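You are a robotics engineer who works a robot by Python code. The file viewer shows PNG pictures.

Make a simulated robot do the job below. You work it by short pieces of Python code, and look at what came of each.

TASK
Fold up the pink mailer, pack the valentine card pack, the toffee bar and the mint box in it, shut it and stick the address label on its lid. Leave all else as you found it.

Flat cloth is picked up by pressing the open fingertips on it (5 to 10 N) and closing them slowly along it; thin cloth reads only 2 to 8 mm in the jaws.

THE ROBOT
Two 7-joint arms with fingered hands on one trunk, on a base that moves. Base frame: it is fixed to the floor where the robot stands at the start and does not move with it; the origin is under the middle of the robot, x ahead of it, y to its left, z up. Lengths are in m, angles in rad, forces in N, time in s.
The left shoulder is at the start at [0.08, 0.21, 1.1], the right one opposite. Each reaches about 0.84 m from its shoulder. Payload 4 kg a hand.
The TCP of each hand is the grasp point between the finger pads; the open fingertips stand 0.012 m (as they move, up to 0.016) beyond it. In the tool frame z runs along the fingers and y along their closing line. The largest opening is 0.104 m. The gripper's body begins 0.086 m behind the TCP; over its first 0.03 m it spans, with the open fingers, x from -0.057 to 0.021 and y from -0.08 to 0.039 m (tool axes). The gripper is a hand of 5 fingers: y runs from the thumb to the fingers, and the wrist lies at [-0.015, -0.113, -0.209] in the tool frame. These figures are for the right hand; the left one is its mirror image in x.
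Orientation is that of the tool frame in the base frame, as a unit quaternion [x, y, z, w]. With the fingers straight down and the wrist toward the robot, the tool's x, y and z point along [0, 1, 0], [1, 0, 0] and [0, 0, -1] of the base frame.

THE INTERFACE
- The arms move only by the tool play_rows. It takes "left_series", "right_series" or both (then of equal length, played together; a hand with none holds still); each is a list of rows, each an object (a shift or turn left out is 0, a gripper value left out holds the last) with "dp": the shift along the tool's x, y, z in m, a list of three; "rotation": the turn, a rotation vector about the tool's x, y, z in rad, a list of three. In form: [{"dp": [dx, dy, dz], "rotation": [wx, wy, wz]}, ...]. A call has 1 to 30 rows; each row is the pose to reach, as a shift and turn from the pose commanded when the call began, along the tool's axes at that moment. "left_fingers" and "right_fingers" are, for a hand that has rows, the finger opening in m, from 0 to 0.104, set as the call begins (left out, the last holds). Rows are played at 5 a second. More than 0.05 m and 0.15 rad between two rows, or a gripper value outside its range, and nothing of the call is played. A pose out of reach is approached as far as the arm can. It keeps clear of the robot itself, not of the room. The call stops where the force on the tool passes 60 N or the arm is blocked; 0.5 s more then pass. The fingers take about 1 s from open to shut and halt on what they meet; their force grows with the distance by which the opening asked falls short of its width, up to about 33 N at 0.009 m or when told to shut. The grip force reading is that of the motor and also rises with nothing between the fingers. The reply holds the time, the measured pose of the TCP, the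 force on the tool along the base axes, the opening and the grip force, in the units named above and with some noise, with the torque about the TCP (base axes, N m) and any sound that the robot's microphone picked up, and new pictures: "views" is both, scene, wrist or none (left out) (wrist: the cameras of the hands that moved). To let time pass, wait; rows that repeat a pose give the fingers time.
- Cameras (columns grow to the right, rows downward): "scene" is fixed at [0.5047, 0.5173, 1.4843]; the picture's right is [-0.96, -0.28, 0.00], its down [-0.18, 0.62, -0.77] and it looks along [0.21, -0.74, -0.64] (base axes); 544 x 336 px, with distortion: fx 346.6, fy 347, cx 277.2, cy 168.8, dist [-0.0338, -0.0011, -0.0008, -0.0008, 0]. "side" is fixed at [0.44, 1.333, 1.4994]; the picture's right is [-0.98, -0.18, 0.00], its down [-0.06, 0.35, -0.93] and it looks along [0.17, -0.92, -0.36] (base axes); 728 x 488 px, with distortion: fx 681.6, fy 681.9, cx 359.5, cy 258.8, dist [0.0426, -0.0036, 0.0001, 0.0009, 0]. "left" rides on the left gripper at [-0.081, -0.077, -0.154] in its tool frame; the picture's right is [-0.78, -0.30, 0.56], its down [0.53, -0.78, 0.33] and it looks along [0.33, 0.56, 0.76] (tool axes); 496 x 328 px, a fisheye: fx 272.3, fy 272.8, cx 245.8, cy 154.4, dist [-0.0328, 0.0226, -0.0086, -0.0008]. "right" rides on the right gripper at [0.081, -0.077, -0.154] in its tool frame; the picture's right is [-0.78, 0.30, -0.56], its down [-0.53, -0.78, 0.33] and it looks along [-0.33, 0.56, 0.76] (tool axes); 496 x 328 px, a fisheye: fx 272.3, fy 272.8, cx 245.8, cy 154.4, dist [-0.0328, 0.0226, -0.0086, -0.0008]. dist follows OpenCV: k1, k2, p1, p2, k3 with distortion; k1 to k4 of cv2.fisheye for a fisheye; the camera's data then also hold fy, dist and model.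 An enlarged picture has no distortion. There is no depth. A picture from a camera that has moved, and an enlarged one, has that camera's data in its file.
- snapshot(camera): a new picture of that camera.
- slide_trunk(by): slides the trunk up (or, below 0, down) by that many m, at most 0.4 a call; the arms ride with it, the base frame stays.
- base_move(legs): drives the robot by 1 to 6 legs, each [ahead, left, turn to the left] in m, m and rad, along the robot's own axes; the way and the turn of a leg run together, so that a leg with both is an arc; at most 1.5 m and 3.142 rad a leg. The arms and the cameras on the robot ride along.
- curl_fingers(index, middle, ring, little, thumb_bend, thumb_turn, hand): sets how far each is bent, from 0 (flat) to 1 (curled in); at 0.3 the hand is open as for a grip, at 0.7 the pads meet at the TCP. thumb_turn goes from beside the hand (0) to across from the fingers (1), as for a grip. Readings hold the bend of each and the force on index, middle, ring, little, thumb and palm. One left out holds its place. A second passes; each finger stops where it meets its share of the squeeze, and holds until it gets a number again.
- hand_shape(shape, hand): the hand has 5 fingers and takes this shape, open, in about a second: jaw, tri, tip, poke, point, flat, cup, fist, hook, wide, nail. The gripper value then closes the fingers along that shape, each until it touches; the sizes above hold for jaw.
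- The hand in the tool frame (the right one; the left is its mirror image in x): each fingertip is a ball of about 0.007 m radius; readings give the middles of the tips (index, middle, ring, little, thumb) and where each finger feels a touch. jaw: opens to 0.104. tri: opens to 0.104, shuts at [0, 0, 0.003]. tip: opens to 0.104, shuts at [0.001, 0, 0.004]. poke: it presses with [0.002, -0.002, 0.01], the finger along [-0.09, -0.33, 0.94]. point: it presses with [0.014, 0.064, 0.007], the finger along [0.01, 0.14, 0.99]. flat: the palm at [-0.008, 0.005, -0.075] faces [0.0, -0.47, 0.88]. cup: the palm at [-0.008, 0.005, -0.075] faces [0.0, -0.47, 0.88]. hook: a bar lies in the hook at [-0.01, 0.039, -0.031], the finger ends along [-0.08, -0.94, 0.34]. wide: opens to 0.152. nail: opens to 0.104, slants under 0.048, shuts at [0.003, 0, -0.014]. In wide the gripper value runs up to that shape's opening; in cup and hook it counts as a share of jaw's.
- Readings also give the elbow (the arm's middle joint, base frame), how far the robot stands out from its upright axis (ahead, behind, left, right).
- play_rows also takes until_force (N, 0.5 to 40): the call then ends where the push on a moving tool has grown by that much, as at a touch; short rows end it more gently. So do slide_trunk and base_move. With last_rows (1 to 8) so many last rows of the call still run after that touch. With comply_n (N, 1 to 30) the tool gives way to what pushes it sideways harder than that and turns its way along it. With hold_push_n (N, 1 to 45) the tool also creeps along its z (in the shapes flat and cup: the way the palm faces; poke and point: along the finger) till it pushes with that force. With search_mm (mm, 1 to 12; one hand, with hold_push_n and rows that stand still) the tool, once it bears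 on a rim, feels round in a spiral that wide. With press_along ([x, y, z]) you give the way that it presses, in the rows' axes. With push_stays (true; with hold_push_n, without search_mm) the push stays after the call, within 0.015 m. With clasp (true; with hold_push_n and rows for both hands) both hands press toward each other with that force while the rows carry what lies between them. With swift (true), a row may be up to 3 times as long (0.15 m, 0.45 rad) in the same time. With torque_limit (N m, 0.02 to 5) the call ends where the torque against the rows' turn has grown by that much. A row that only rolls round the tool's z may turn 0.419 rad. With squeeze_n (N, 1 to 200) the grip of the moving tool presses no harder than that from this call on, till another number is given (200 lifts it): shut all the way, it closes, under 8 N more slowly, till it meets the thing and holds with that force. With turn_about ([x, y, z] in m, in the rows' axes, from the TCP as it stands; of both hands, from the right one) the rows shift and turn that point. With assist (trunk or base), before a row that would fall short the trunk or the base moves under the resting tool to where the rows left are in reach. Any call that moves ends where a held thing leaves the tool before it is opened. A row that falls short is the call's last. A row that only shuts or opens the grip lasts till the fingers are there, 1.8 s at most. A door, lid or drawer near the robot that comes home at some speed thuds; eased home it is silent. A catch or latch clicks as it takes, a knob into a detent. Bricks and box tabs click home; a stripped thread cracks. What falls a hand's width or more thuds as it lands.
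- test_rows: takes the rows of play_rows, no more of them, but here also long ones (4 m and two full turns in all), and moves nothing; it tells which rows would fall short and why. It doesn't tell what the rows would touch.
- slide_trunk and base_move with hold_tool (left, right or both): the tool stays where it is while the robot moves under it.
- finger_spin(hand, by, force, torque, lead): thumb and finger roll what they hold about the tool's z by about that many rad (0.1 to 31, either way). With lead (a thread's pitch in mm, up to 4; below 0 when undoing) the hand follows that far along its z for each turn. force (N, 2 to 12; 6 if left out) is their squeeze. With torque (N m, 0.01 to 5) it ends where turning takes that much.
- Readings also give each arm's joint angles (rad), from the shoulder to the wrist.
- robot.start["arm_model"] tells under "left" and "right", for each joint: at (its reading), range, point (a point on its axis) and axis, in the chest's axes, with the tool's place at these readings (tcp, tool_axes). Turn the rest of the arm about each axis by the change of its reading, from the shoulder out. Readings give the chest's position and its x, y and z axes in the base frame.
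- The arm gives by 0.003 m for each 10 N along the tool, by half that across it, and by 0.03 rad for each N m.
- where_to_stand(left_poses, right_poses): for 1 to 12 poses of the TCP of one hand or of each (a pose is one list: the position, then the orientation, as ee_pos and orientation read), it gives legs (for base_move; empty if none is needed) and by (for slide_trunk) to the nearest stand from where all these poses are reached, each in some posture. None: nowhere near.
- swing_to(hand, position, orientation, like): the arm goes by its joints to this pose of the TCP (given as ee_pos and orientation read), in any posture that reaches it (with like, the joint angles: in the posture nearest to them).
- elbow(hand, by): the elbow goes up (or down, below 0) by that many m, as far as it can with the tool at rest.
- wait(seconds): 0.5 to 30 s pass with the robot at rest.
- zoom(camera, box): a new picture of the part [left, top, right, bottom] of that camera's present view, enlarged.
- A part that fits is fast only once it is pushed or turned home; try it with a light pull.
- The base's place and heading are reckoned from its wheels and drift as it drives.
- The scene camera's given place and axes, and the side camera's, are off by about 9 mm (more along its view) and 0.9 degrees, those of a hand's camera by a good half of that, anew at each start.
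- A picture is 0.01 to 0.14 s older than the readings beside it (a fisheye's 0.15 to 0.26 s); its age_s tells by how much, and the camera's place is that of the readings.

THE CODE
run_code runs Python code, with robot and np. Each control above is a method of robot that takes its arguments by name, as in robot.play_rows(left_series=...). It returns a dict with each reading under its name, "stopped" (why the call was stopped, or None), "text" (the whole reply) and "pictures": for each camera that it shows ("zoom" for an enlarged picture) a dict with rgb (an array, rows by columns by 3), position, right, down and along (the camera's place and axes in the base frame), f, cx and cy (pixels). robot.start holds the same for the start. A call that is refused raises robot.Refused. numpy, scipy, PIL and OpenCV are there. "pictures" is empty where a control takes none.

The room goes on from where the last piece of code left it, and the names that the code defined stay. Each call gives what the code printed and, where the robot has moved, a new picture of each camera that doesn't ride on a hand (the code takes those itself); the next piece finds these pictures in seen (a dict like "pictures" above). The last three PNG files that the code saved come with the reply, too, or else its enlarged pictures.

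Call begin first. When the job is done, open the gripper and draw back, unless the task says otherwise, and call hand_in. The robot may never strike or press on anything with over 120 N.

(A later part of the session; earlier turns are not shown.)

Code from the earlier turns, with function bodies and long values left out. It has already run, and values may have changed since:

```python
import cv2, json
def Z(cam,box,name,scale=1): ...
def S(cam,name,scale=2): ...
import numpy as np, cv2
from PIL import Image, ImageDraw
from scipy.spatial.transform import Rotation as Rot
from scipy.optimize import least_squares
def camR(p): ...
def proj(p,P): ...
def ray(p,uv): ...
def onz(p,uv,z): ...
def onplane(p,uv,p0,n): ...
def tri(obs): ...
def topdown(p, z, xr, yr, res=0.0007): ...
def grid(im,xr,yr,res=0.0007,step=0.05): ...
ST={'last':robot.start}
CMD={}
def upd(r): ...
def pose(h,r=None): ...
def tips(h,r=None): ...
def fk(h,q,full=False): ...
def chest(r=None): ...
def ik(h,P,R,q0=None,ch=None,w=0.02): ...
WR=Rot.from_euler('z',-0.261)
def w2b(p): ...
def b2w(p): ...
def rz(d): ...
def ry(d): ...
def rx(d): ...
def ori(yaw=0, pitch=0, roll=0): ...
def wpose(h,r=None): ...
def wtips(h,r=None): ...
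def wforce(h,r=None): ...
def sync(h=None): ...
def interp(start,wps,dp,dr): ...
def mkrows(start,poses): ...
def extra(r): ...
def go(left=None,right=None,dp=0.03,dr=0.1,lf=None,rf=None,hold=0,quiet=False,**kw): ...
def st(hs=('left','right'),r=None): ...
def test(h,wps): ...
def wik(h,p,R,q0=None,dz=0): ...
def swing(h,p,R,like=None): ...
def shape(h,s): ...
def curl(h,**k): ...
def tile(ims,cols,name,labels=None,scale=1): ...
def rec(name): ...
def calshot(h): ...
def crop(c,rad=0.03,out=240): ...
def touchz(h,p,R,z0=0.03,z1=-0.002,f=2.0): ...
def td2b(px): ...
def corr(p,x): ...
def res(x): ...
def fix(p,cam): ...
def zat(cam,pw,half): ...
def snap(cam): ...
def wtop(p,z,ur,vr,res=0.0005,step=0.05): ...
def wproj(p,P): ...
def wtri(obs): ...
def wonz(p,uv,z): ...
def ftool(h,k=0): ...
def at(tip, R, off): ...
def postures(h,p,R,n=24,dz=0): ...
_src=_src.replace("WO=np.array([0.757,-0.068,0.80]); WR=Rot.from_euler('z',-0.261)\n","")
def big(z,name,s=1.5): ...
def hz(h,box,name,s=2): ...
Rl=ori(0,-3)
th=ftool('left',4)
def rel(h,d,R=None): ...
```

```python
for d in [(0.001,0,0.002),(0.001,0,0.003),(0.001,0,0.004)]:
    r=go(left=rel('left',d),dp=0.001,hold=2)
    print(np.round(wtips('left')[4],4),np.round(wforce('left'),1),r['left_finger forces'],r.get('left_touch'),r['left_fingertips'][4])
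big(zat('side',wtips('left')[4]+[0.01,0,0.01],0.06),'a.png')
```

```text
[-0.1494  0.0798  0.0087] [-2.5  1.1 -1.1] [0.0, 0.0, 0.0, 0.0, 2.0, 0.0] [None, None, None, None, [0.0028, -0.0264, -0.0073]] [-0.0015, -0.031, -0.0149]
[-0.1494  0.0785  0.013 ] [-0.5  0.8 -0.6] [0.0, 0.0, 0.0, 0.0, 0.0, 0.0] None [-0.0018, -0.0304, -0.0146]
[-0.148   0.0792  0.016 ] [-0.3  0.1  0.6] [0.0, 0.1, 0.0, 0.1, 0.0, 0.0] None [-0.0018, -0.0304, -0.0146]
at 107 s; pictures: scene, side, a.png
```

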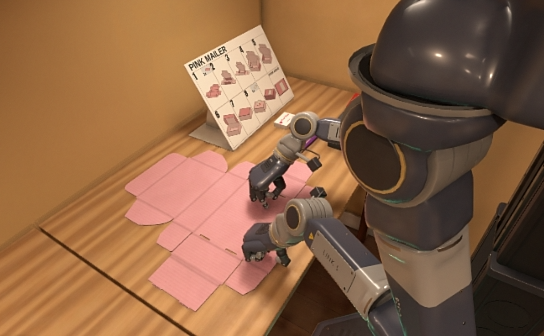

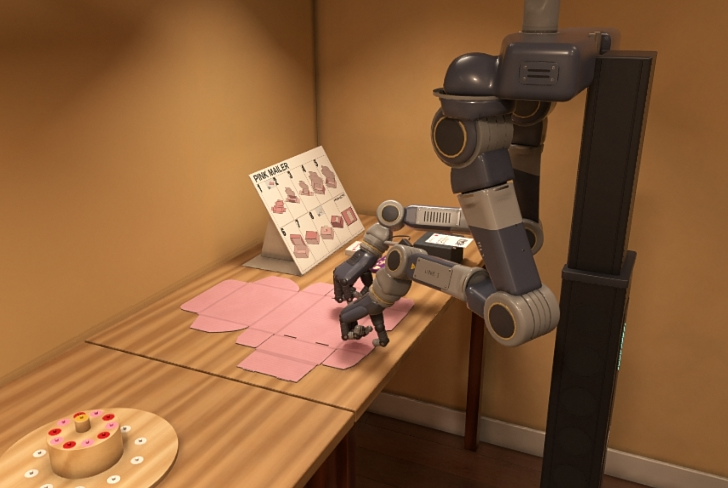

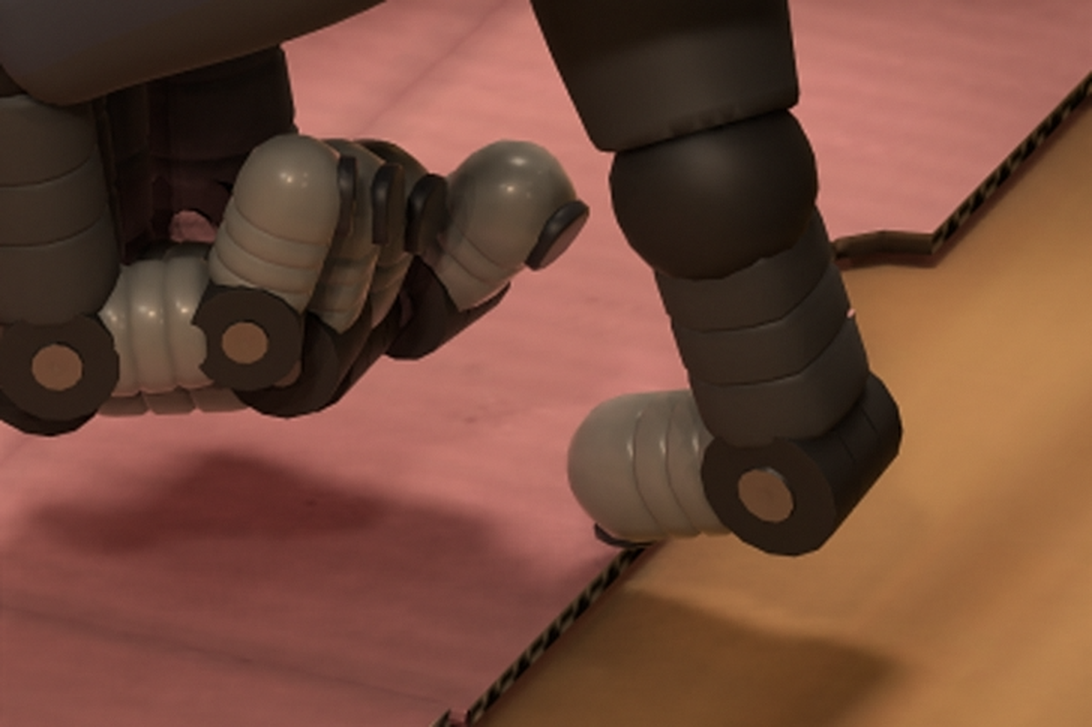

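```python
go(left=rel('left',(-0.02,0.03,0.04)))
go(right=rel('right',(0,0,0.04)))
shape('right','jaw')
go(right=((0.01,0.0,0.035),ori(85)),rf=0.1)
lib6=r'''
# ---- model of the blank (box frame: origin base centre, top face of the board at z=TB)
TB=0.0025
A_=0.0762; Bs=0.1172
def _m(pts): return [(u,-v) for u,v in pts]
earF=[(-0.080,0.1133),(-0.080,0.1868),(-0.1315,0.1868),(-0.145,0.162),(-0.149,0.1133)]
earB=[(-u,v) for u,v in earF]
dust=[(0.152,0.1053),(0.158,0.128),(0.18,0.150),(0.215,0.170),(0.270,0.170),(0.292,0.1053)]
PAN={ # name:(parent,hinge point,axis,outline)
'base':(None,None,None,[(-A_,-Bs),(-A_,Bs),(A_,Bs),(A_,-Bs)]),
'front':('base',(-A_,0),(0,1,0),[(-A_,-.115),(-A_,.115),(-.149,.115),(-.149,-.115)]),
'back':('base',(A_,0),(0,-1,0),[(A_,-.115),(A_,.115),(.149,.115),(.149,-.115)]),
'lid':('back',(.149,0),(0,-1,0),[(.149,-.1053),(.149,.1053),(.298,.1053),(.298,-.1053)]),
'tuck':('lid',(.298,0),(0,-1,0),[(.298,-.102),(.298,.102),(.348,.102),(.361,.096),(.3657,.083),(.3657,-.083),(.361,-.096),(.348,-.102)]),
}
for s,n in ((1,'L'),(-1,'R')):
    f=(lambda p:p) if s==1 else _m
    PAN['earF'+n]=('front',(0,.1133*s),(s,0,0),f(earF))
    PAN['earB'+n]=('back',(0,.1133*s),(s,0,0),f(earB))
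    PAN['dust'+n]=('lid',(0,.1053*s),(s,0,0),f(dust))
    PAN['out'+n]=('base',(0,Bs*s),(s,0,0),f([(-.078,Bs),(-.078,.1905),(.078,.1905),(.078,Bs)]))
    PAN['top'+n]=('out'+n,(0,.1905*s),(s,0,0),f([(-.074,.1905),(-.074,.197),(.074,.197),(.074,.1905)]))
    PAN['in'+n]=('top'+n,(0,.197*s),(s,0,0),f([(-.074,.197),(-.0705,.2678),(.0705,.2678),(.074,.197)]))
SLOTS=[[(u-.0155,.1112*s),(u+.0155,.1112*s)] for u in (-.0405,.0405) for s in (1,-1)]
def panT(name,S):
    par,hp,ax,_=PAN[name]
    if par is None: return rz(S.get('yaw',0)),np.array([S.get('u',0),S.get('v',0),0.])
    R,t=panT(par,S); h=np.array([hp[0],hp[1],TB/2]); Rh=Rot.from_rotvec(np.array(ax,float)*np.radians(S.get(name,0)))
    return R*Rh, t+R.apply(h-Rh.apply(h))
def ppt(name,S,uv,z=None):
    R,t=panT(name,S); uv=np.atleast_2d(np.array(uv,float))
    o=R.apply(np.c_[uv,np.full(len(uv),TB if z is None else z)])+t
    return o[0] if len(o)==1 else o
def overlay(p,S,name=None,s=1.5,only=None):
    im=Image.fromarray(p['rgb']).resize((int(p['rgb'].shape[1]*s),int(p['rgb'].shape[0]*s)),Image.LANCZOS); d=ImageDraw.Draw(im,'RGBA')
    def line(P,c):
        Q=np.concatenate([np.linspace(P[i],P[i+1],6) for i in range(len(P)-1)])
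        if np.any((w2b(Q)-p['position'])@p['along']<0.01): return
        uv=(wproj(p,Q)+0.5)*s-0.5; d.line([tuple(x) for x in uv],fill=c,width=1)
    for k in PAN:
        if only and k not in only: continue
        o=PAN[k][3]; line(ppt(k,S,o+[o[0]]),(0,255,0,170))
    for sl in SLOTS: line(ppt('base',S,sl),(0,255,255,200))
    if name: im.save(name)
    return im
def pinkmask(rgb):
    r,g,b=[rgb[...,i].astype(float) for i in range(3)]
    return (b/(g+1)>0.80)&(r/(g+1)>1.3)&(r>70)&(b/(g+1)<1.15)
def fitpts(S,keys,obs):
    # obs: (pic,pixel,panel,(u,v))
    sc=np.array([0.001 if k in ('u','v') else 1. for k in keys])
    def f(x):
        T=dict(S); T.update(dict(zip(keys,x*sc))); o=[]
        for p,px,pan,uv in obs:
            P=ppt(pan,T,uv); dd=np.linalg.norm(w2b(P)-p['position']); o+=list((wproj(p,P)[0]-np.array(px))/p['f']*dd*1000)
        return np.array(o)
    s=least_squares(f,np.array([S.get(k,0) for k in keys])/sc)
    T=dict(S); T.update({k:round(float(v),4) for k,v in zip(keys,s.x*sc)}); return T,np.round(s.fun,1)
def findslots(p,S,which=(0,1,2,3),win=0.012):
    # dark slot centres near their predicted places -> observations
    obs=[]
    for i in which:
        c=np.mean(SLOTS[i],0); res=0.0004
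        us=np.arange(-0.0155-win,0.0155+win,res); vs=np.arange(-win,win,res); U,V=np.meshgrid(us+c[0],vs+c[1],indexing='ij')
        P=ppt('base',S,np.c_[U.ravel(),V.ravel()]); uv=wproj(p,P).astype(np.float32)
        im=cv2.remap(p['rgb'],uv[:,0].reshape(U.shape),uv[:,1].reshape(U.shape),cv2.INTER_LINEAR)[...,0].astype(np.float32)
        t=np.ones((int(0.039/res),int(0.010/res)),np.float32); t[int(.004/res):-int(.004/res),int(.003/res):-int(.003/res)]=0
        m=cv2.matchTemplate(im,t,cv2.TM_CCOEFF_NORMED); _,mx,_,loc=cv2.minMaxLoc(m)
        if mx>0.55:
            cu=us[0]+c[0]+(loc[1]+(t.shape[0]-1)/2)*res; cv_=vs[0]+c[1]+(loc[0]+(t.shape[1]-1)/2)*res
            obs.append((p,wproj(p,ppt('base',S,(cu,cv_)))[0],'base',tuple(c)))
    return obs
def track(S,win=0.012,cams=('scene','side')):
    ps=[zat(c,(S.get('u',0),S.get('v',0),0),0.22) for c in cams]
    for w in (win,0.008):
        obs=sum([findslots(p,S,win=w) for p in ps],[])
        if len(obs)<2: print('track: too few',len(obs)); return S,ps
        S,e=fitpts(S,['u','v','yaw'],obs)
    print('track n',len(obs),{k:S[k] for k in ('u','v','yaw')},e); return S,ps
'''
open('lib6.py','w').write(lib6); exec(lib6)
BX={'u':0,'v':0,'yaw':0}
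BX,ps=track(BX)
tile([overlay(p,BX,s=s) for p,s in zip(ps,(1.4,1.05))],2,'a.png')
```

```text
track n 6 {'u': 0.0029, 'v': -0.0001, 'yaw': -0.7436} [ 0.5  0.2  0.1  0.   0.5  0.2 -0.5 -0.1 -0.5 -0.1 -0.1 -0.2]
at 112 s; pictures: scene, side, a.png
```

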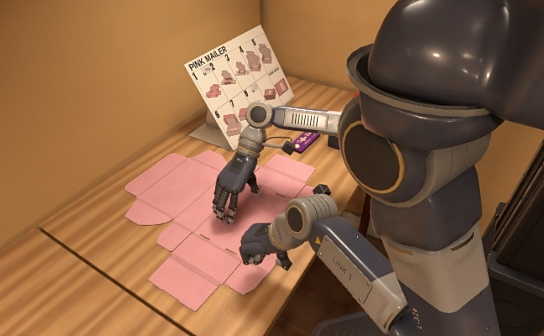

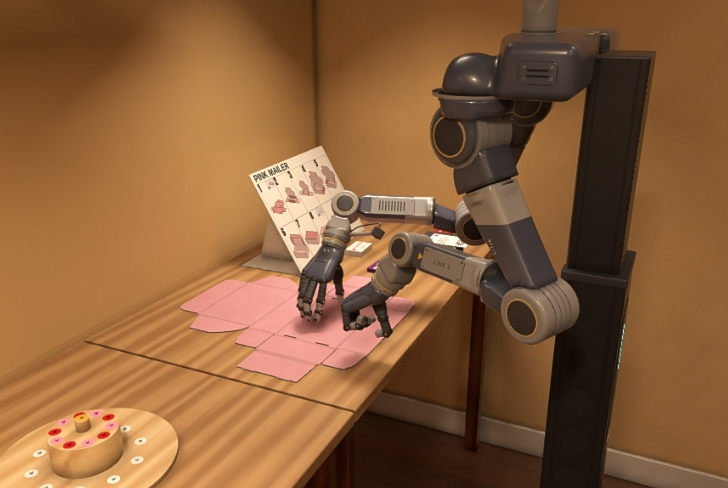

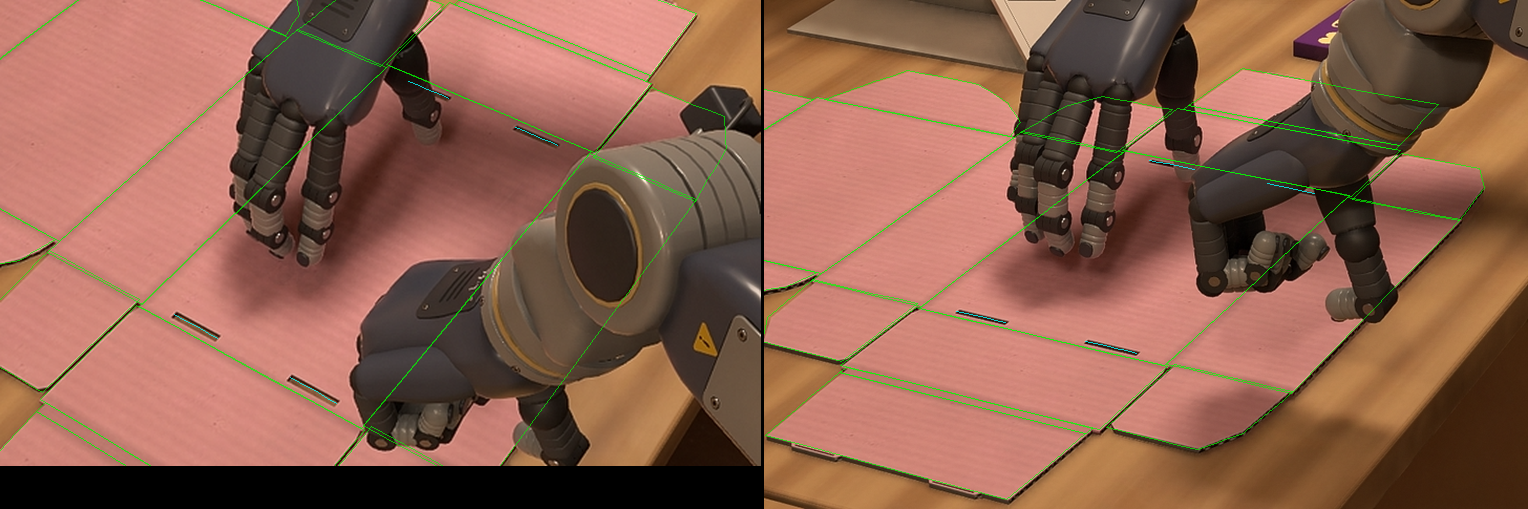

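```python
def press(h,p,R,f=12,z0=0.016):
    go(**{h:((p[0],p[1],z0),R)},dp=0.01)
    r=go(**{h:CMD[h]},hold=8,hold_push_n=f,push_stays=True); return r
def pr(h,k=None):
    r=ST['last']; T=wtips(h)
    print(h[0],np.round(T[k] if k is not None else wpose(h)[0],4),'F',np.round(wforce(h),1),r[h+'_finger forces'],r.get(h+'_touch') if k is None or r.get(h+'_touch') is None else r.get(h+'_touch')[k])
press('right',(0.01,0.0),ori(85),16); st('right')
Rl=ori(0,-3); th=ftool('left',4); ue=ppt('front',BX,(-0.149,0.05))[0]; print(ue)
go(left=at((ue-0.012,0.05,0.02),Rl,th))
go(left=at((ue-0.012,0.05,0.0082),Rl,th),dp=0.003,hold=1); pr('left',4)
for i in range(6):
    r=go(left=rel('left',(0.002 if i else 0.005,0,0)),dp=0.002,hold=2); pr('left',4); print(r['left_fingertips'][4])
    if wforce('left')[0]<-5: break
big(zat('side',wtips('left')[4]+[0.01,0,0.01],0.05),'a.png')
```

```text
right t 114.6 p [ 0.0106 -0.0016  0.0126] err [0. 0. 0.] rerr [0. 0. 0.] F [-3.7 -3.7 17.2] w 0.0986 ff [0.1, 14.9, 0.1, 0.0, 1.6, 0.0] q [-0.072, 0.389, -0.283, 1.143, 0.744, -1.271, -1.274]
    right_touch [None, [-0.0093, 0.0588, 0.0121], None, None, [-0.0001, -0.0583, 0.0083]]
-0.14543855653584253
l [-0.158   0.0498  0.0074] F [0.1 0.9 0.2] [0.0, 0.0, 0.0, 0.0, 0.1, 0.1] None
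l [-0.1542  0.0504  0.0068] F [ 0.1 -0.3  0.2] [0.0, 0.1, 0.1, 0.0, 0.0, 0.1] None
[-0.0018, -0.0304, -0.0146]
l [-0.1511  0.0496  0.0081] F [ 0.8  0.  -0.2] [0.0, 0.0, 0.0, 0.0, 0.2, 0.0] None
[-0.0018, -0.0304, -0.0146]
l [-0.1497  0.0503  0.0071] F [-1.2  0.3 -0.2] [0.0, 0.1, 0.0, 0.0, 0.8, 0.0] [-0.0007, -0.0249, -0.0098]
[-0.0018, -0.0304, -0.0146]
l [-0.1494  0.0507  0.0072] F [-3.   0.5  1.4] [0.0, 0.1, 0.0, 0.0, 3.1, 0.1] [0.0003, -0.0252, -0.008]
[-0.0012, -0.0303, -0.0151]
l [-0.1486  0.0507  0.0073] F [-4.4 -0.2  2.2] [0.0, 0.1, 0.0, 0.0, 4.6, 0.0] [0.0002, -0.0261, -0.008]
[-0.0007, -0.0318, -0.0137]
l [-0.1495  0.0514  0.0087] F [-7.6  1.9  1.4] [0.0, 0.0, 0.1, 0.1, 7.6, 0.1] [0.0003, -0.027, -0.0069]
[-0.0013, -0.0323, -0.0148]
at 124 s; pictures: scene, side, a.png
```

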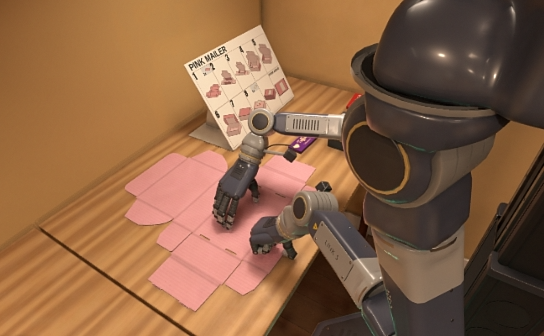

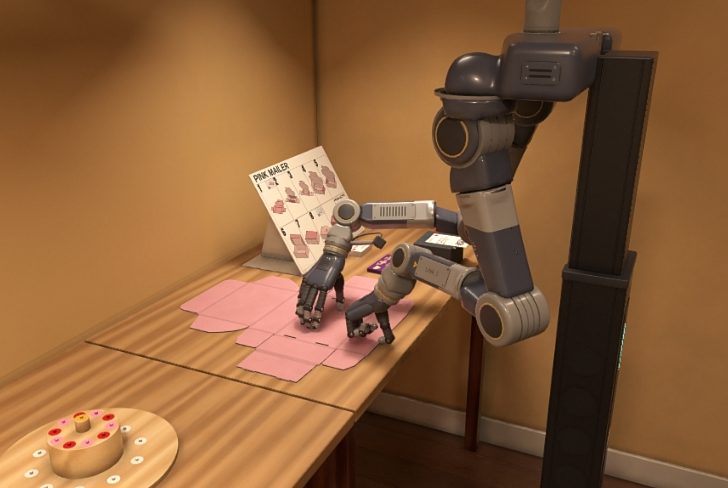

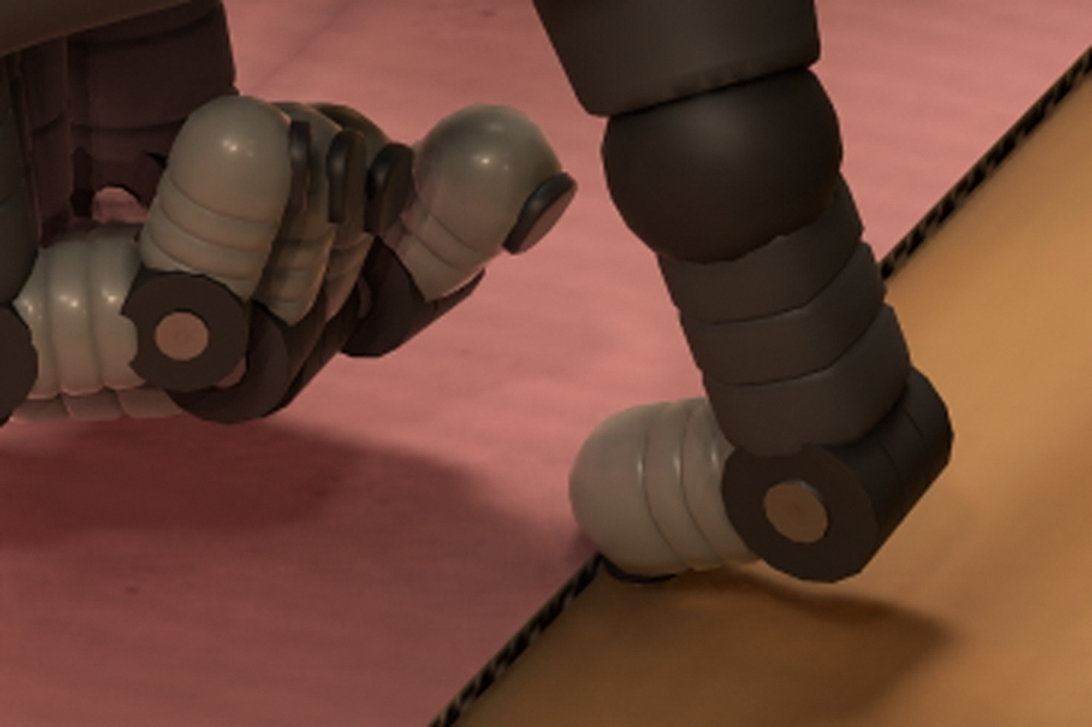

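```python
for d in [(0.0,0,0.002),(0.0,0,0.003),(0.0005,0,0.004),(0.001,0,0.005)]:
    r=go(left=rel('left',d),dp=0.001,hold=2); pr('left',4); print(r['left_fingertips'][4])
    if r['left_finger forces'][4]<0.4: break
big(zat('side',wtips('left')[4]+[0.01,0,0.01],0.07),'a.png')
```

```text
l [-0.1479  0.0515  0.0095] F [-6.3  2.2 -0.5] [0.0, 0.0, 0.1, 0.0, 6.9, 0.1] [0.0018, -0.0281, -0.0053]
[-0.0013, -0.0323, -0.0148]
l [-0.1496  0.0506  0.0118] F [-5.8  0.9 -0.7] [0.0, 0.0, 0.1, 0.1, 5.9, 0.0] [0.0024, -0.0284, -0.0059]
[-0.0013, -0.0323, -0.0148]
l [-0.1495  0.0511  0.0146] F [-7.1  0.7 -0.9] [0.1, 0.1, 0.0, 0.0, 6.3, 0.0] [0.0028, -0.0287, -0.0053]
[-0.0018, -0.0336, -0.0141]
l [-0.1472  0.0507  0.0195] F [-6.2  0.9 -2. ] [0.0, 0.0, 0.1, 0.0, 6.0, 0.1] [0.0022, -0.0285, -0.0052]
[-0.0018, -0.0336, -0.0141]
at 131 s; pictures: scene, side, a.png
```

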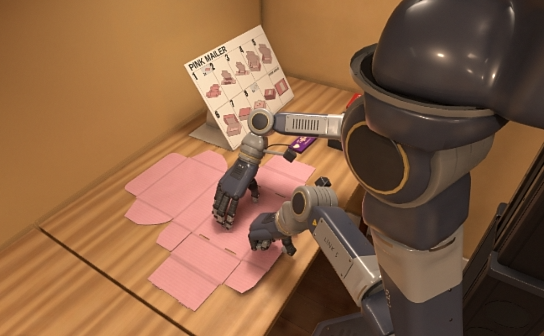

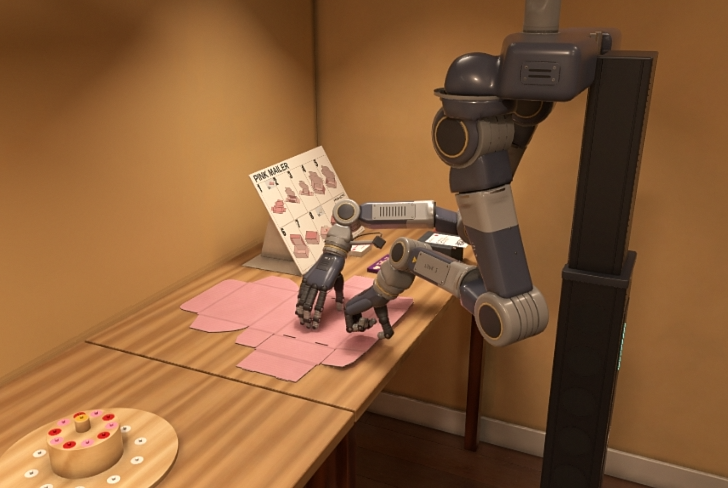

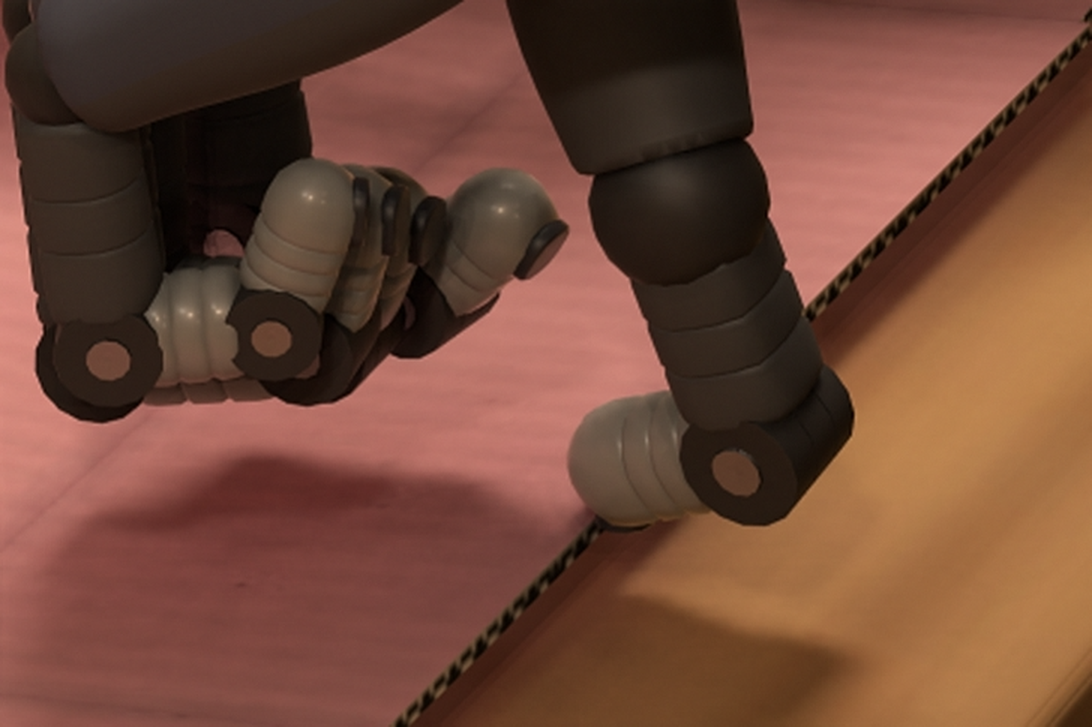

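```python
def edge_arc(h,k,hinge,axis,steps,ftar=6.0,dang=4.0,gain=0.0003,rot=0.0,verbose=True):
    # turn the commanded fingertip k about the hinge line, keeping the finger's force near ftar
    hinge=np.array(hinge,float); axis=np.array(axis,float); off=ftool(h,k)
    for i in range(steps):
        p,R=CMD[h]; tip=p+R.apply(off); d=tip-hinge; rad=d-axis*(d@axis); n=rad/np.linalg.norm(rad)
        f=ST['last'][h+'_finger forces'][k]
        d=d+n*np.clip((f-ftar)*gain,-0.001,0.002)
        Q=Rot.from_rotvec(axis*np.radians(dang)); R2=Rot.from_rotvec(axis*np.radians(dang*rot))*R
        r=go(**{h:at(hinge+Q.apply(d),R2,off)},dp=0.003,hold=1)
        t=wtips(h)[k]-hinge; t-=axis*(t@axis); F=wforce(h); n=t/np.linalg.norm(t)
        if verbose: print('el %.1f rho %.4f Fr %.1f Ft %.1f f %.1f'%(np.degrees(np.arcsin(n[2])),np.linalg.norm(t),F@n,F@np.cross(axis,n),r[h+'_finger forces'][k]))
        if r[h+'_finger forces'][k]<0.5 or r['stopped']: print('lost'); return False
    return True
def hinge(name,S):
    par,hp,ax,_=PAN[name]; R,t=panT(par,S); return R.apply([hp[0],hp[1],TB/2])+t, R.apply(np.array(ax,float))
hp,ax=hinge('front',BX)
edge_arc('left',4,hp,ax,10)
big(zat('side',wtips('left')[4]+[0.02,0,0.0],0.12),'a.png')
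```

```text
el 16.3 rho 0.0764 Fr 6.4 Ft -3.5 f 6.3
el 24.5 rho 0.0724 Fr -0.9 Ft 0.5 f 0.0
lost
at 135 s; pictures: scene, side, a.png
```

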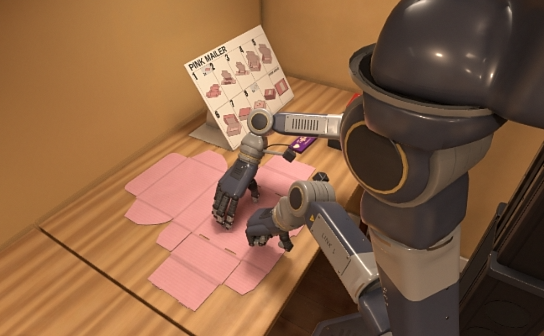

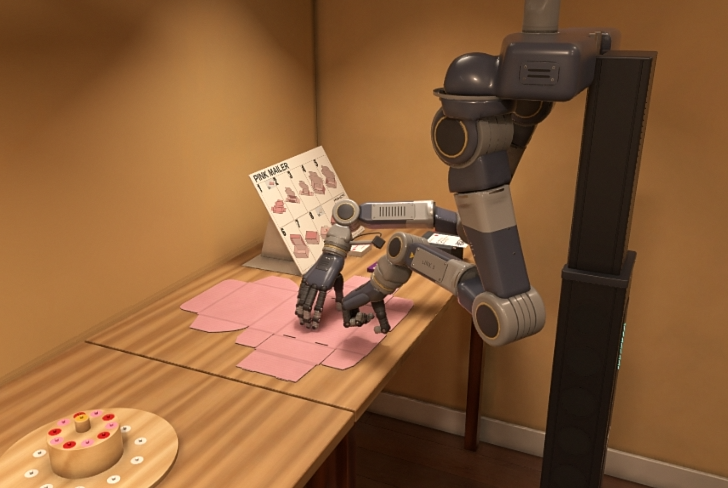

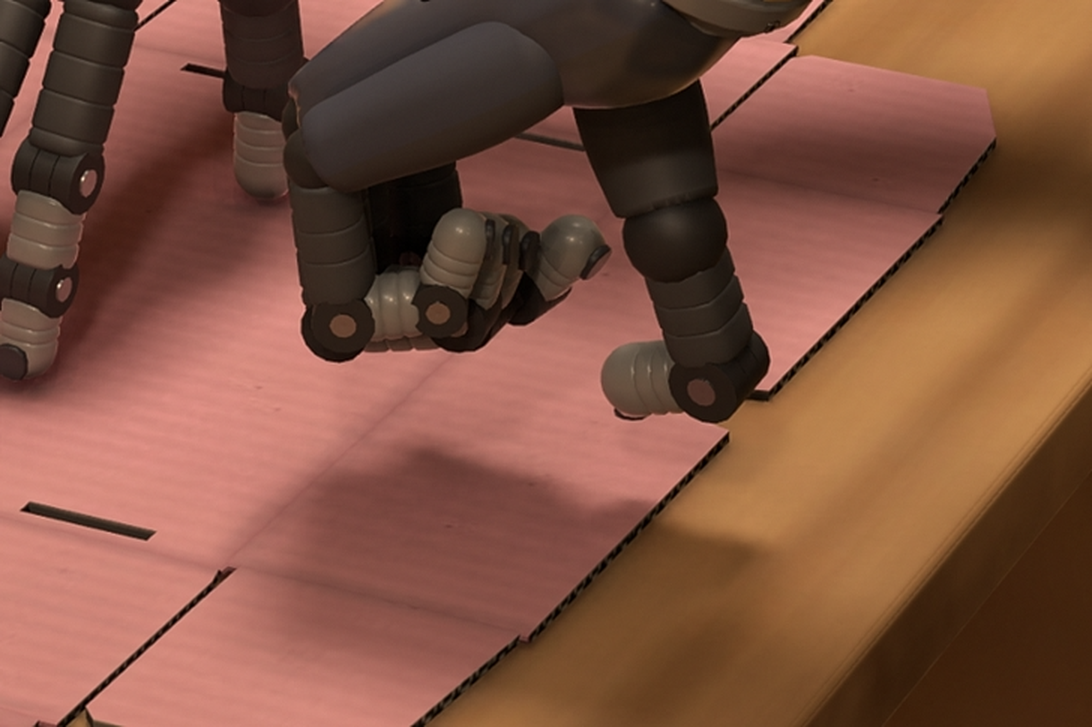

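```python
go(left=rel('left',(-0.03,0,0.01)))
go(right=rel('right',(0,0,0.015)))
BX,ps=track(BX)
press('right',(0.015,0.0),ori(85,-1.5),26,z0=0.015); st('right')
shape('left','nail'); go(left=CMD['left'],lf=0.045,hold=3); curl('left',index=0.92)
Rl=ori(0,-3); th=ftool('left',4); print(th); ue=ppt('front',BX,(-0.149,0.05))[0]
go(left=at((ue-0.012,0.05,0.02),Rl,th))
go(left=at((ue-0.012,0.05,0.0084),Rl,th),dp=0.003,hold=1); pr('left',4)
go(left=rel('left',(0.013,0,0)),dp=0.002,hold=1); pr('left',4)
for i in range(6):
    if wforce('left')[0]<-11.5: break
    r=go(left=rel('left',(0.002,0,0)),dp=0.002,hold=1); pr('left',4); print(r['left_fingertips'][4])
nail=th+np.array([0,0.005,0.008]); p,R=CMD['left']; N0=p+R.apply(nail); hp,ax=hinge('front',BX); hp=hp+ax*((N0-hp)@ax)
pen=0.0728-abs(N0[0]-hp[0]); print('pen',pen,N0)
def arcpt(hp,ax,d0,rho,deg): return hp+Rot.from_rotvec(ax*np.radians(deg)).apply(d0)*rho
d0=np.cross(ax,[0,0,1.]); d0=d0*np.sign(d0@(N0-hp))
W=[at(arcpt(hp,ax,d0,0.0728-pen*(1-0.25*a/48),a),Rl,nail) for a in np.arange(3,25,3)]
r=go(left=W,dp=0.01); pr('left',4); print(r['left_fingertips'][4])
if r['left_finger forces'][4]>3:
    W=[at(arcpt(hp,ax,d0,0.0728-pen*(1-0.25*a/48),a),Rl,nail) for a in np.arange(28,53,4)]
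    r=go(left=W,dp=0.01); pr('left',4); print(r['left_fingertips'][4])
big(zat('side',wtips('left')[4]+[0.02,0,0.0],0.12),'a.png')
```

```text
track n 5 {'u': 0.0038, 'v': 0.0001, 'yaw': -0.9403} [ 0.5  0.3  0.2 -0.2  0.2  0.1 -0.3 -0.3 -0.5 -0.1]
right t 142.0 p [0.0137 0.0028 0.0135] err [0. 0. 0.] rerr [0. 0. 0.] F [-7.8 -7.3 26.1] w 0.0959 ff [0.0, 25.8, 0.1, 0.0, 0.1, 0.1] q [-0.087, 0.426, -0.295, 1.112, 0.724, -1.278, -1.255]
    right_touch [None, [-0.0084, 0.0622, 0.011], None, None, None]
[-0.0009 -0.0299 -0.0148]
l [-0.1574  0.05    0.0075] F [ 1.1  0.9 -0.3] [0.0, 0.0, 0.0, 0.1, 0.0, 0.1] None
l [-0.148   0.0491  0.0087] F [-3.5  0.5  2.5] [0.1, 0.0, 0.0, 0.1, 3.8, 0.0] [0.0012, -0.0257, -0.0073]
l [-0.1461  0.0509  0.0078] F [-5.6  0.2  4.3] [0.0, 0.0, 0.1, 0.1, 8.0, 0.0] [0.0011, -0.0273, -0.0067]
[-0.0006, -0.0314, -0.0139]
l [-0.1469  0.0508  0.0094] F [-8.9  0.3  3.4] [0.0, 0.0, 0.0, 0.0, 10.2, 0.0] [0.0001, -0.0286, -0.0073]
[-0.0004, -0.0327, -0.0143]
l [-0.1452  0.0503  0.0094] F [-8.9  1.3  5.8] [0.1, 0.0, 0.0, 0.0, 12.9, 0.0] [0.0006, -0.0279, -0.0057]
[-0.0004, -0.0327, -0.0143]
l [-0.1442  0.0501  0.0081] F [-10.5   0.3   5.3] [0.1, 0.1, 0.1, 0.0, 12.4, 0.0] [0.0002, -0.0291, -0.0053]
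[-0.0009, -0.0332, -0.0131]
l [-0.1444  0.0504  0.0071] F [-11.3   0.5   7.5] [0.0, 0.0, 0.0, 0.1, 15.6, 0.0] [-0.0002, -0.0291, -0.0056]
[-0.0001, -0.0341, -0.0131]
l [-0.1427  0.0499  0.0096] F [-15.    1.5   9.2] [0.1, 0.1, 0.0, 0.0, 18.5, 0.0] [-0.0001, -0.0296, -0.0055]
[-0.0001, -0.0341, -0.0131]
pen 0.01762118233293701 [-0.1268  0.05    0.0001]
l [-0.1401  0.0499  0.0285] F [-10.6   0.3  -1.3] [0.0, 0.0, 0.0, 0.0, 10.4, 0.0] [0.0007, -0.0307, -0.0043]
[-0.0021, -0.0352, -0.0121]
l [-0.113   0.0497  0.0554] F [ 0.5 -0.2 -0.8] [0.0, 0.1, 0.1, 0.0, 0.0, 0.0] None
[-0.0011, -0.0296, -0.0148]
at 158 s; pictures: scene, side, a.png
```

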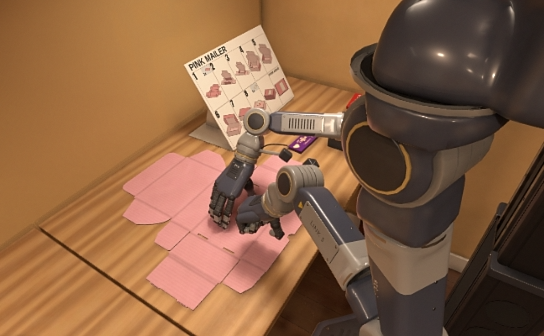

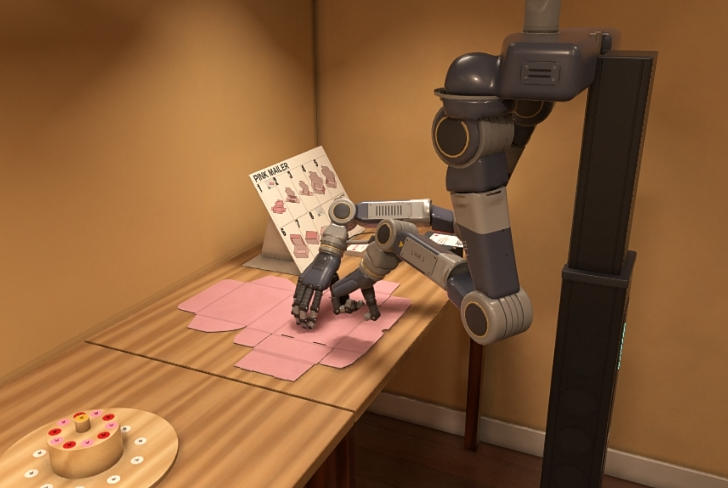

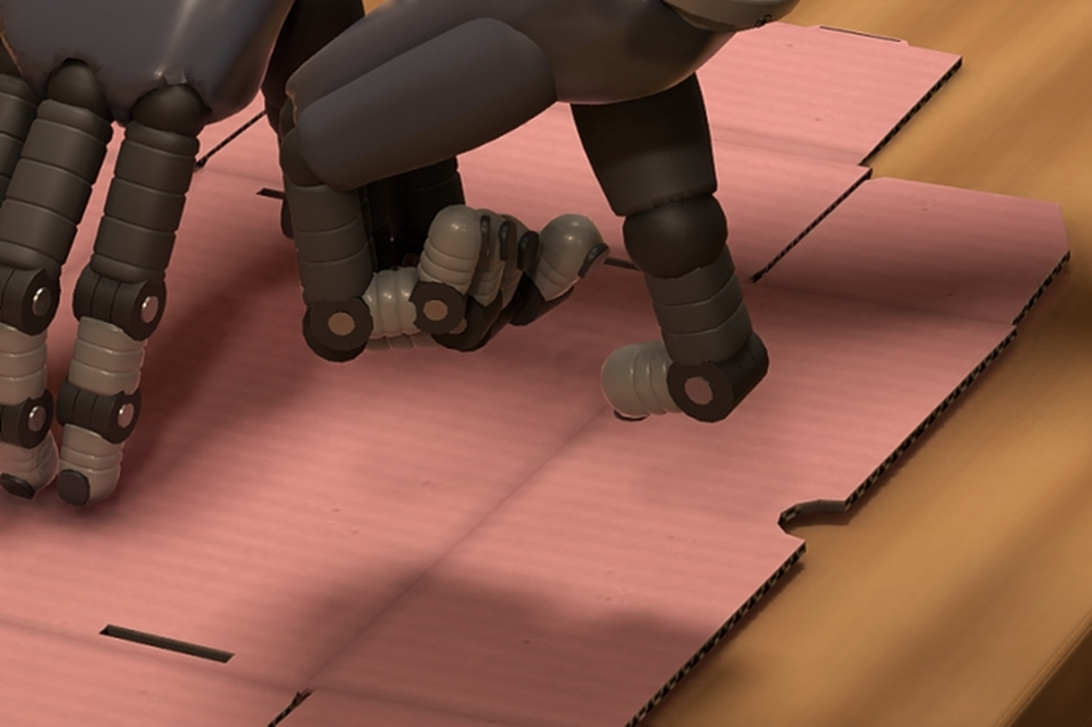

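```python
go(left=[rel('left',(-0.03,0,0.02)),((-0.15,0.25,0.12),ori(-20))])
go(right=rel('right',(0,0,0.02)),rf=0.1)
BX,ps=track(BX,0.02)
press('right',(0.025,0.0),ori(80,2.5),8,z0=0.016); st('right')
p,R=CMD['right']
for dz in (0,-0.1):
  for nm,h,P in [('thumb start','left',at((-0.255,0.04,-0.015),ori(0,20),th)),('thumb end','left',at((-0.17,0.04,0.06),ori(0,20),th)),('hold','right',((-0.13,-0.06,0.012),ori(80))),('tuck','right',((0.22,-0.04,0.0),ori(0,10)))]:
    q,e1,e2=wik(h,*P,dz=dz); print(dz,nm,np.round(q,2),round(e1,4),round(e2,3))
print(test('left',[((-0.2,0.1,0.05),ori(0,20)),at((-0.255,0.04,-0.015),ori(0,20),th)]))
```

```text
! off target right [ 0.002  0.    -0.016] 0.04376078853340564
track n 4 {'u': 0.0092, 'v': 0.0004, 'yaw': -0.53} [ 0.1 -0.1  0.5  0.4 -0.3 -0.2 -0.3 -0.2]
right t 163.8 p [ 0.0246 -0.0006  0.0109] err [0. 0. 0.] rerr [0. 0. 0.] F [-0.6 -1.6  8.5] w 0.0985 ff [0.0, 3.7, 0.0, 0.0, 5.1, 0.0] q [-0.075, 0.401, -0.267, 1.127, 0.735, -1.232, -1.218]
    right_touch [None, [-0.0109, 0.0598, 0.0121], None, None, [0.0001, -0.0584, 0.0075]]
0 thumb start [ 0.34 -0.96 -0.47  1.6   0.49  0.36 -0.82] 0.0 0.0
0 thumb end [-0.95 -0.44 -0.17  1.87 -1.07 -1.11  1.43] 0.0001 0.001
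0 hold [-0.02 -0.15 -0.14  1.7   0.6  -1.36 -1.31] 0.0 0.0
0 tuck [-0.3   0.69 -0.15  0.58 -0.44 -0.56  0.75] 0.0001 0.001
-0.1 thumb start [-1.11 -0.52 -0.39  1.96 -1.19 -1.44  1.59] 0.0001 0.001
-0.1 thumb end [-0.96 -0.4  -0.2   2.18 -0.97 -1.34  1.13] 0.0001 0.001
-0.1 hold [-0.   -0.06 -0.17  1.98  0.6  -1.65 -1.09] 0.0 0.0
-0.1 tuck [-0.31  0.67 -0.1   0.95 -0.3  -0.87  0.51] 0.0 0.0
left hand would fall short: row 2 (row 2: the arm would meet the robot's body; short by 0.012 m and 0.0 rad; another posture of the arm reaches the last pose; with assist the robot looks for a place from which the rows are in reach)
left fingertips at the last pose, as now bent (base frame): [[0.529, 0.038, 0.817], [0.541, 0.048, 0.825], [0.54, 0.065, 0.832], [0.54, 0.078, 0.838], [0.526, 0.042, 0.786]]
at 164 s; pictures: scene, side, 199_zoom.png, 200_zoom.png
```

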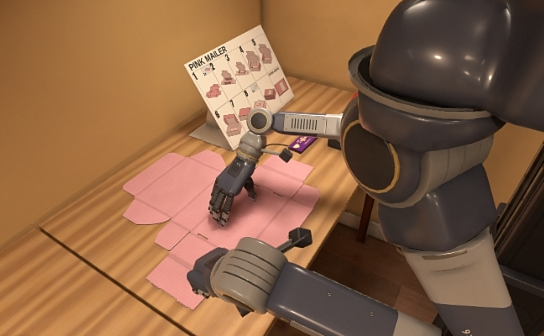

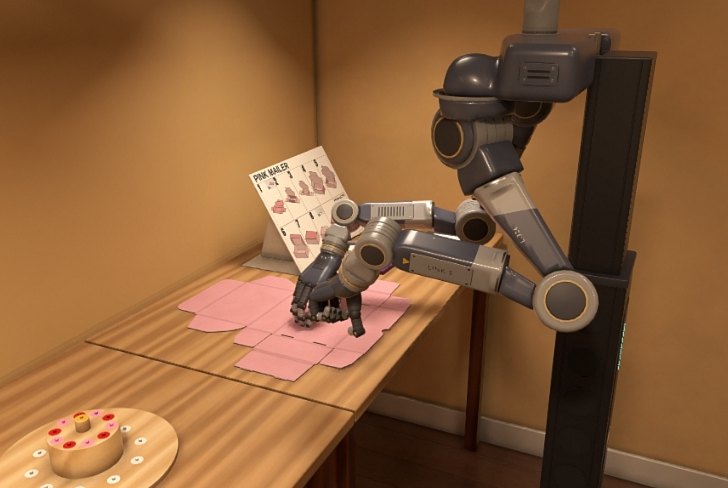

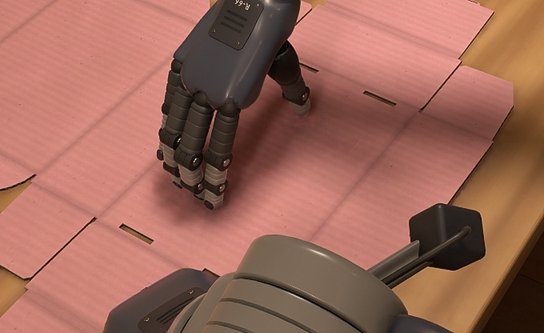

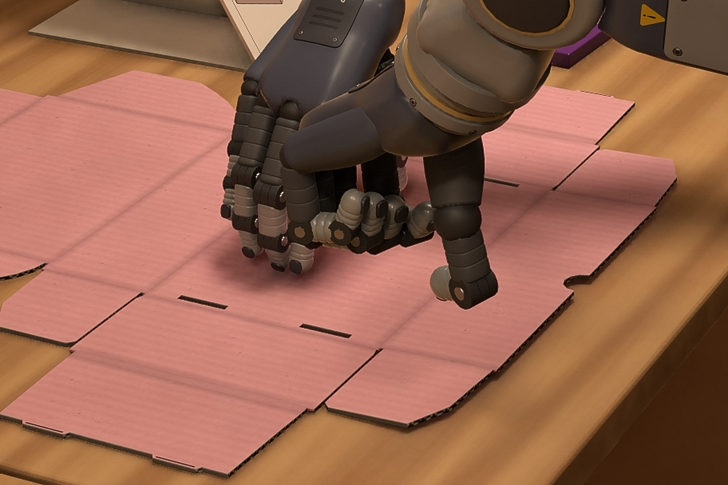

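```python
import re
def cmdpose(h):
    def t(dp):
        x=robot.test_rows(**{h+'_series':[{'dp':dp,'rotation':[0,0,0]}]})['text']
        m=re.search(r'\(base frame\): (\[\[.*\]\])',x); return np.array(json.loads(m.group(1)))
    T0=t([0,0,0]); X=(t([1.0,0,0])-T0).mean(0); Zz=(t([0,0,-1.0])-T0).mean(0)*-1
    if abs(np.linalg.norm(X)-1)>0.01 or abs(np.linalg.norm(Zz)-1)>0.01: print('cmdpose odd',X,Zz); return wpose(h)
    R=Rot.align_vectors([X,Zz],[[1,0,0],[0,0,1]])[0]
    p=(T0-R.apply(np.array(ST['last'][h+'_fingertips']))).mean(0)
    return b2w(p),WR.inv()*R
def nopic(): Image.new('RGB',(4,4)).save('n.png')
for h in ('left','right'):
    c=cmdpose(h); print(h,c[0],CMD[h][0],wpose(h)[0],(c[1]*CMD[h][1].inv()).as_rotvec())
p,R=CMD['right']
r=go(right=(p+[-0.114,0,0],rz(0.5)*R),dp=0.008,hold=1,hold_push_n=8,push_stays=True); st('right')
BX['u']-=0.114
BX,ps=track(BX,0.025)
tile([overlay(p,BX,s=s) for p,s in zip(ps,(1.4,1.05))],2,'a.png')
```

```text
left [-0.151   0.2504  0.1191] [-0.15  0.25  0.12] [-0.1492  0.2502  0.1183] [-0.0019  0.0007 -0.0011]
right [ 0.0228 -0.0016  0.008 ] [ 0.0246 -0.0006  0.0109] [ 0.0246 -0.0006  0.0109] [-0.0024 -0.0007 -0.005 ]
right t 167.2 p [-0.0876 -0.0012  0.0113] err [0. 0. 0.] rerr [0. 0. 0.] F [3.5 0.7 7.5] w 0.093 ff [0.0, 2.9, 0.0, 0.1, 5.2, 0.0] q [-0.066, 0.031, -0.29, 1.543, 0.616, -1.251, -1.152]
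    right_touch [None, [-0.0076, 0.06, 0.0103], None, None, [0.0021, -0.0622, 0.008]]
track n 5 {'u': -0.1135, 'v': 0.0026, 'yaw': -5.7915} [ 1.   3.4 -3.6 -1.8 -2.1 -2.7  3.5  1.2  1.1 -2. ]
at 167 s; pictures: scene, side, a.png
```

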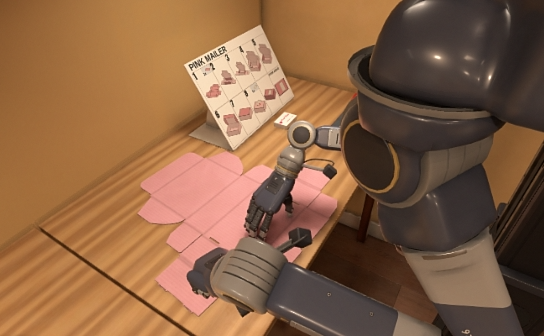

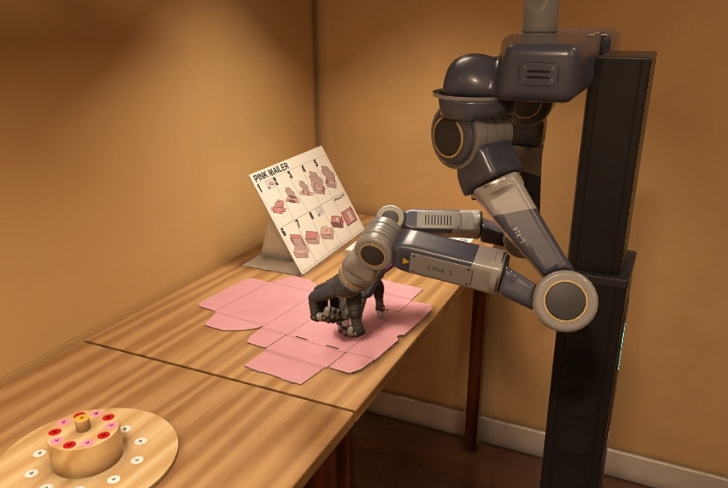

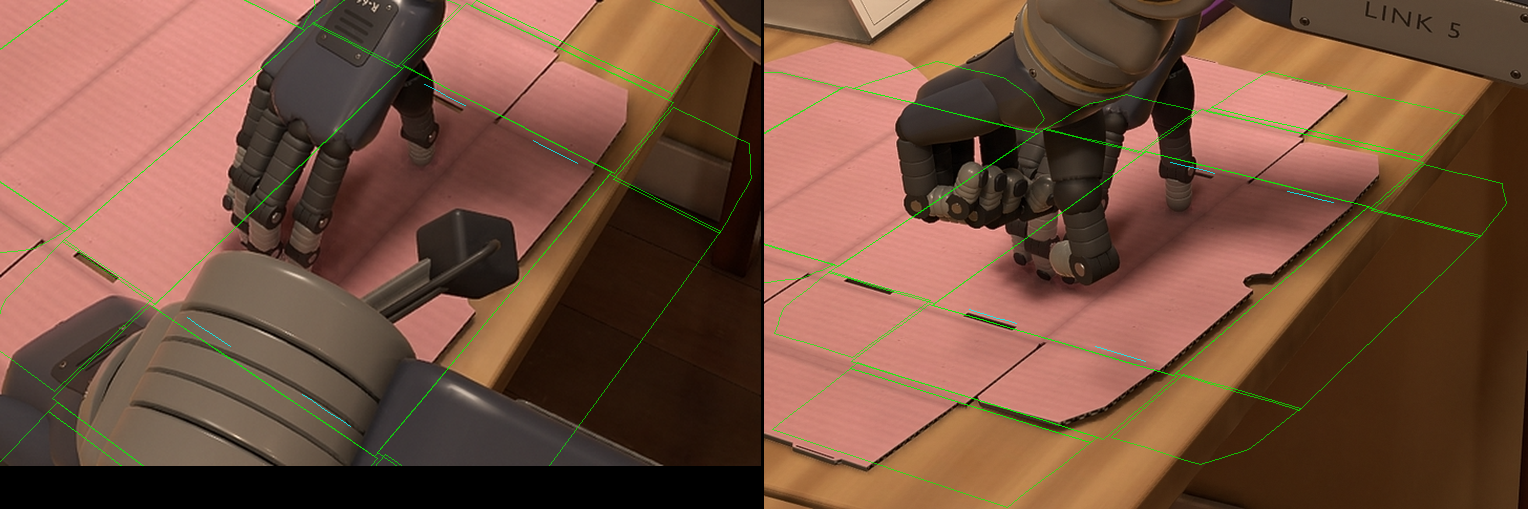

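```python
def resync(h):
    CMD[h]=cmdpose(h)
def lift(h,dz=0.03,d=None):
    resync(h); return go(**{h:rel(h,(0,0,dz) if d is None else d)})
lift('right',0.04)
shape('right','poke'); shape('left','poke')
go(left=((0.06,0.225,0.06),ori(-10)),right=((0.06,-0.225,0.06),ori(10)))
BX.update(u=-0.035,v=0,yaw=0)
BX,ps=track(BX,0.02)
tile([overlay(p,BX,s=s) for p,s in zip(ps,(1.4,1.05))],2,'a.png'); st()
```

```text
track n 6 {'u': -0.0343, 'v': 0.0001, 'yaw': -5.3367} [ 0.4  0.4  0.2  0.1  0.  -0.1 -0.2 -0.3 -0.1 -0.  -0.5 -0.1]
left t 177.4 p [0.0588 0.2241 0.0587] err [-1.2 -0.9 -1.3] rerr [0.001 0.007 0.001] F [-0.1 -0.  -0.8] w 0.0002 ff [0.0, 0.0, 0.0, 0.0, 0.0, 0.1] q [-0.572, 0.237, 0.908, 1.585, 0.141, -1.175, -0.564]
right t 177.4 p [ 0.0604 -0.2238  0.0591] err [ 0.4  1.2 -0.9] rerr [-0.003  0.002 -0.001] F [ 0.2 -0.6  0.5] w 0.0 ff [0.0, 0.0, 0.0, 0.0, 0.0, 0.0] q [0.15, 0.155, -0.033, 1.59, 0.197, -1.127, -0.321]
at 177 s; pictures: scene, side, a.png
```

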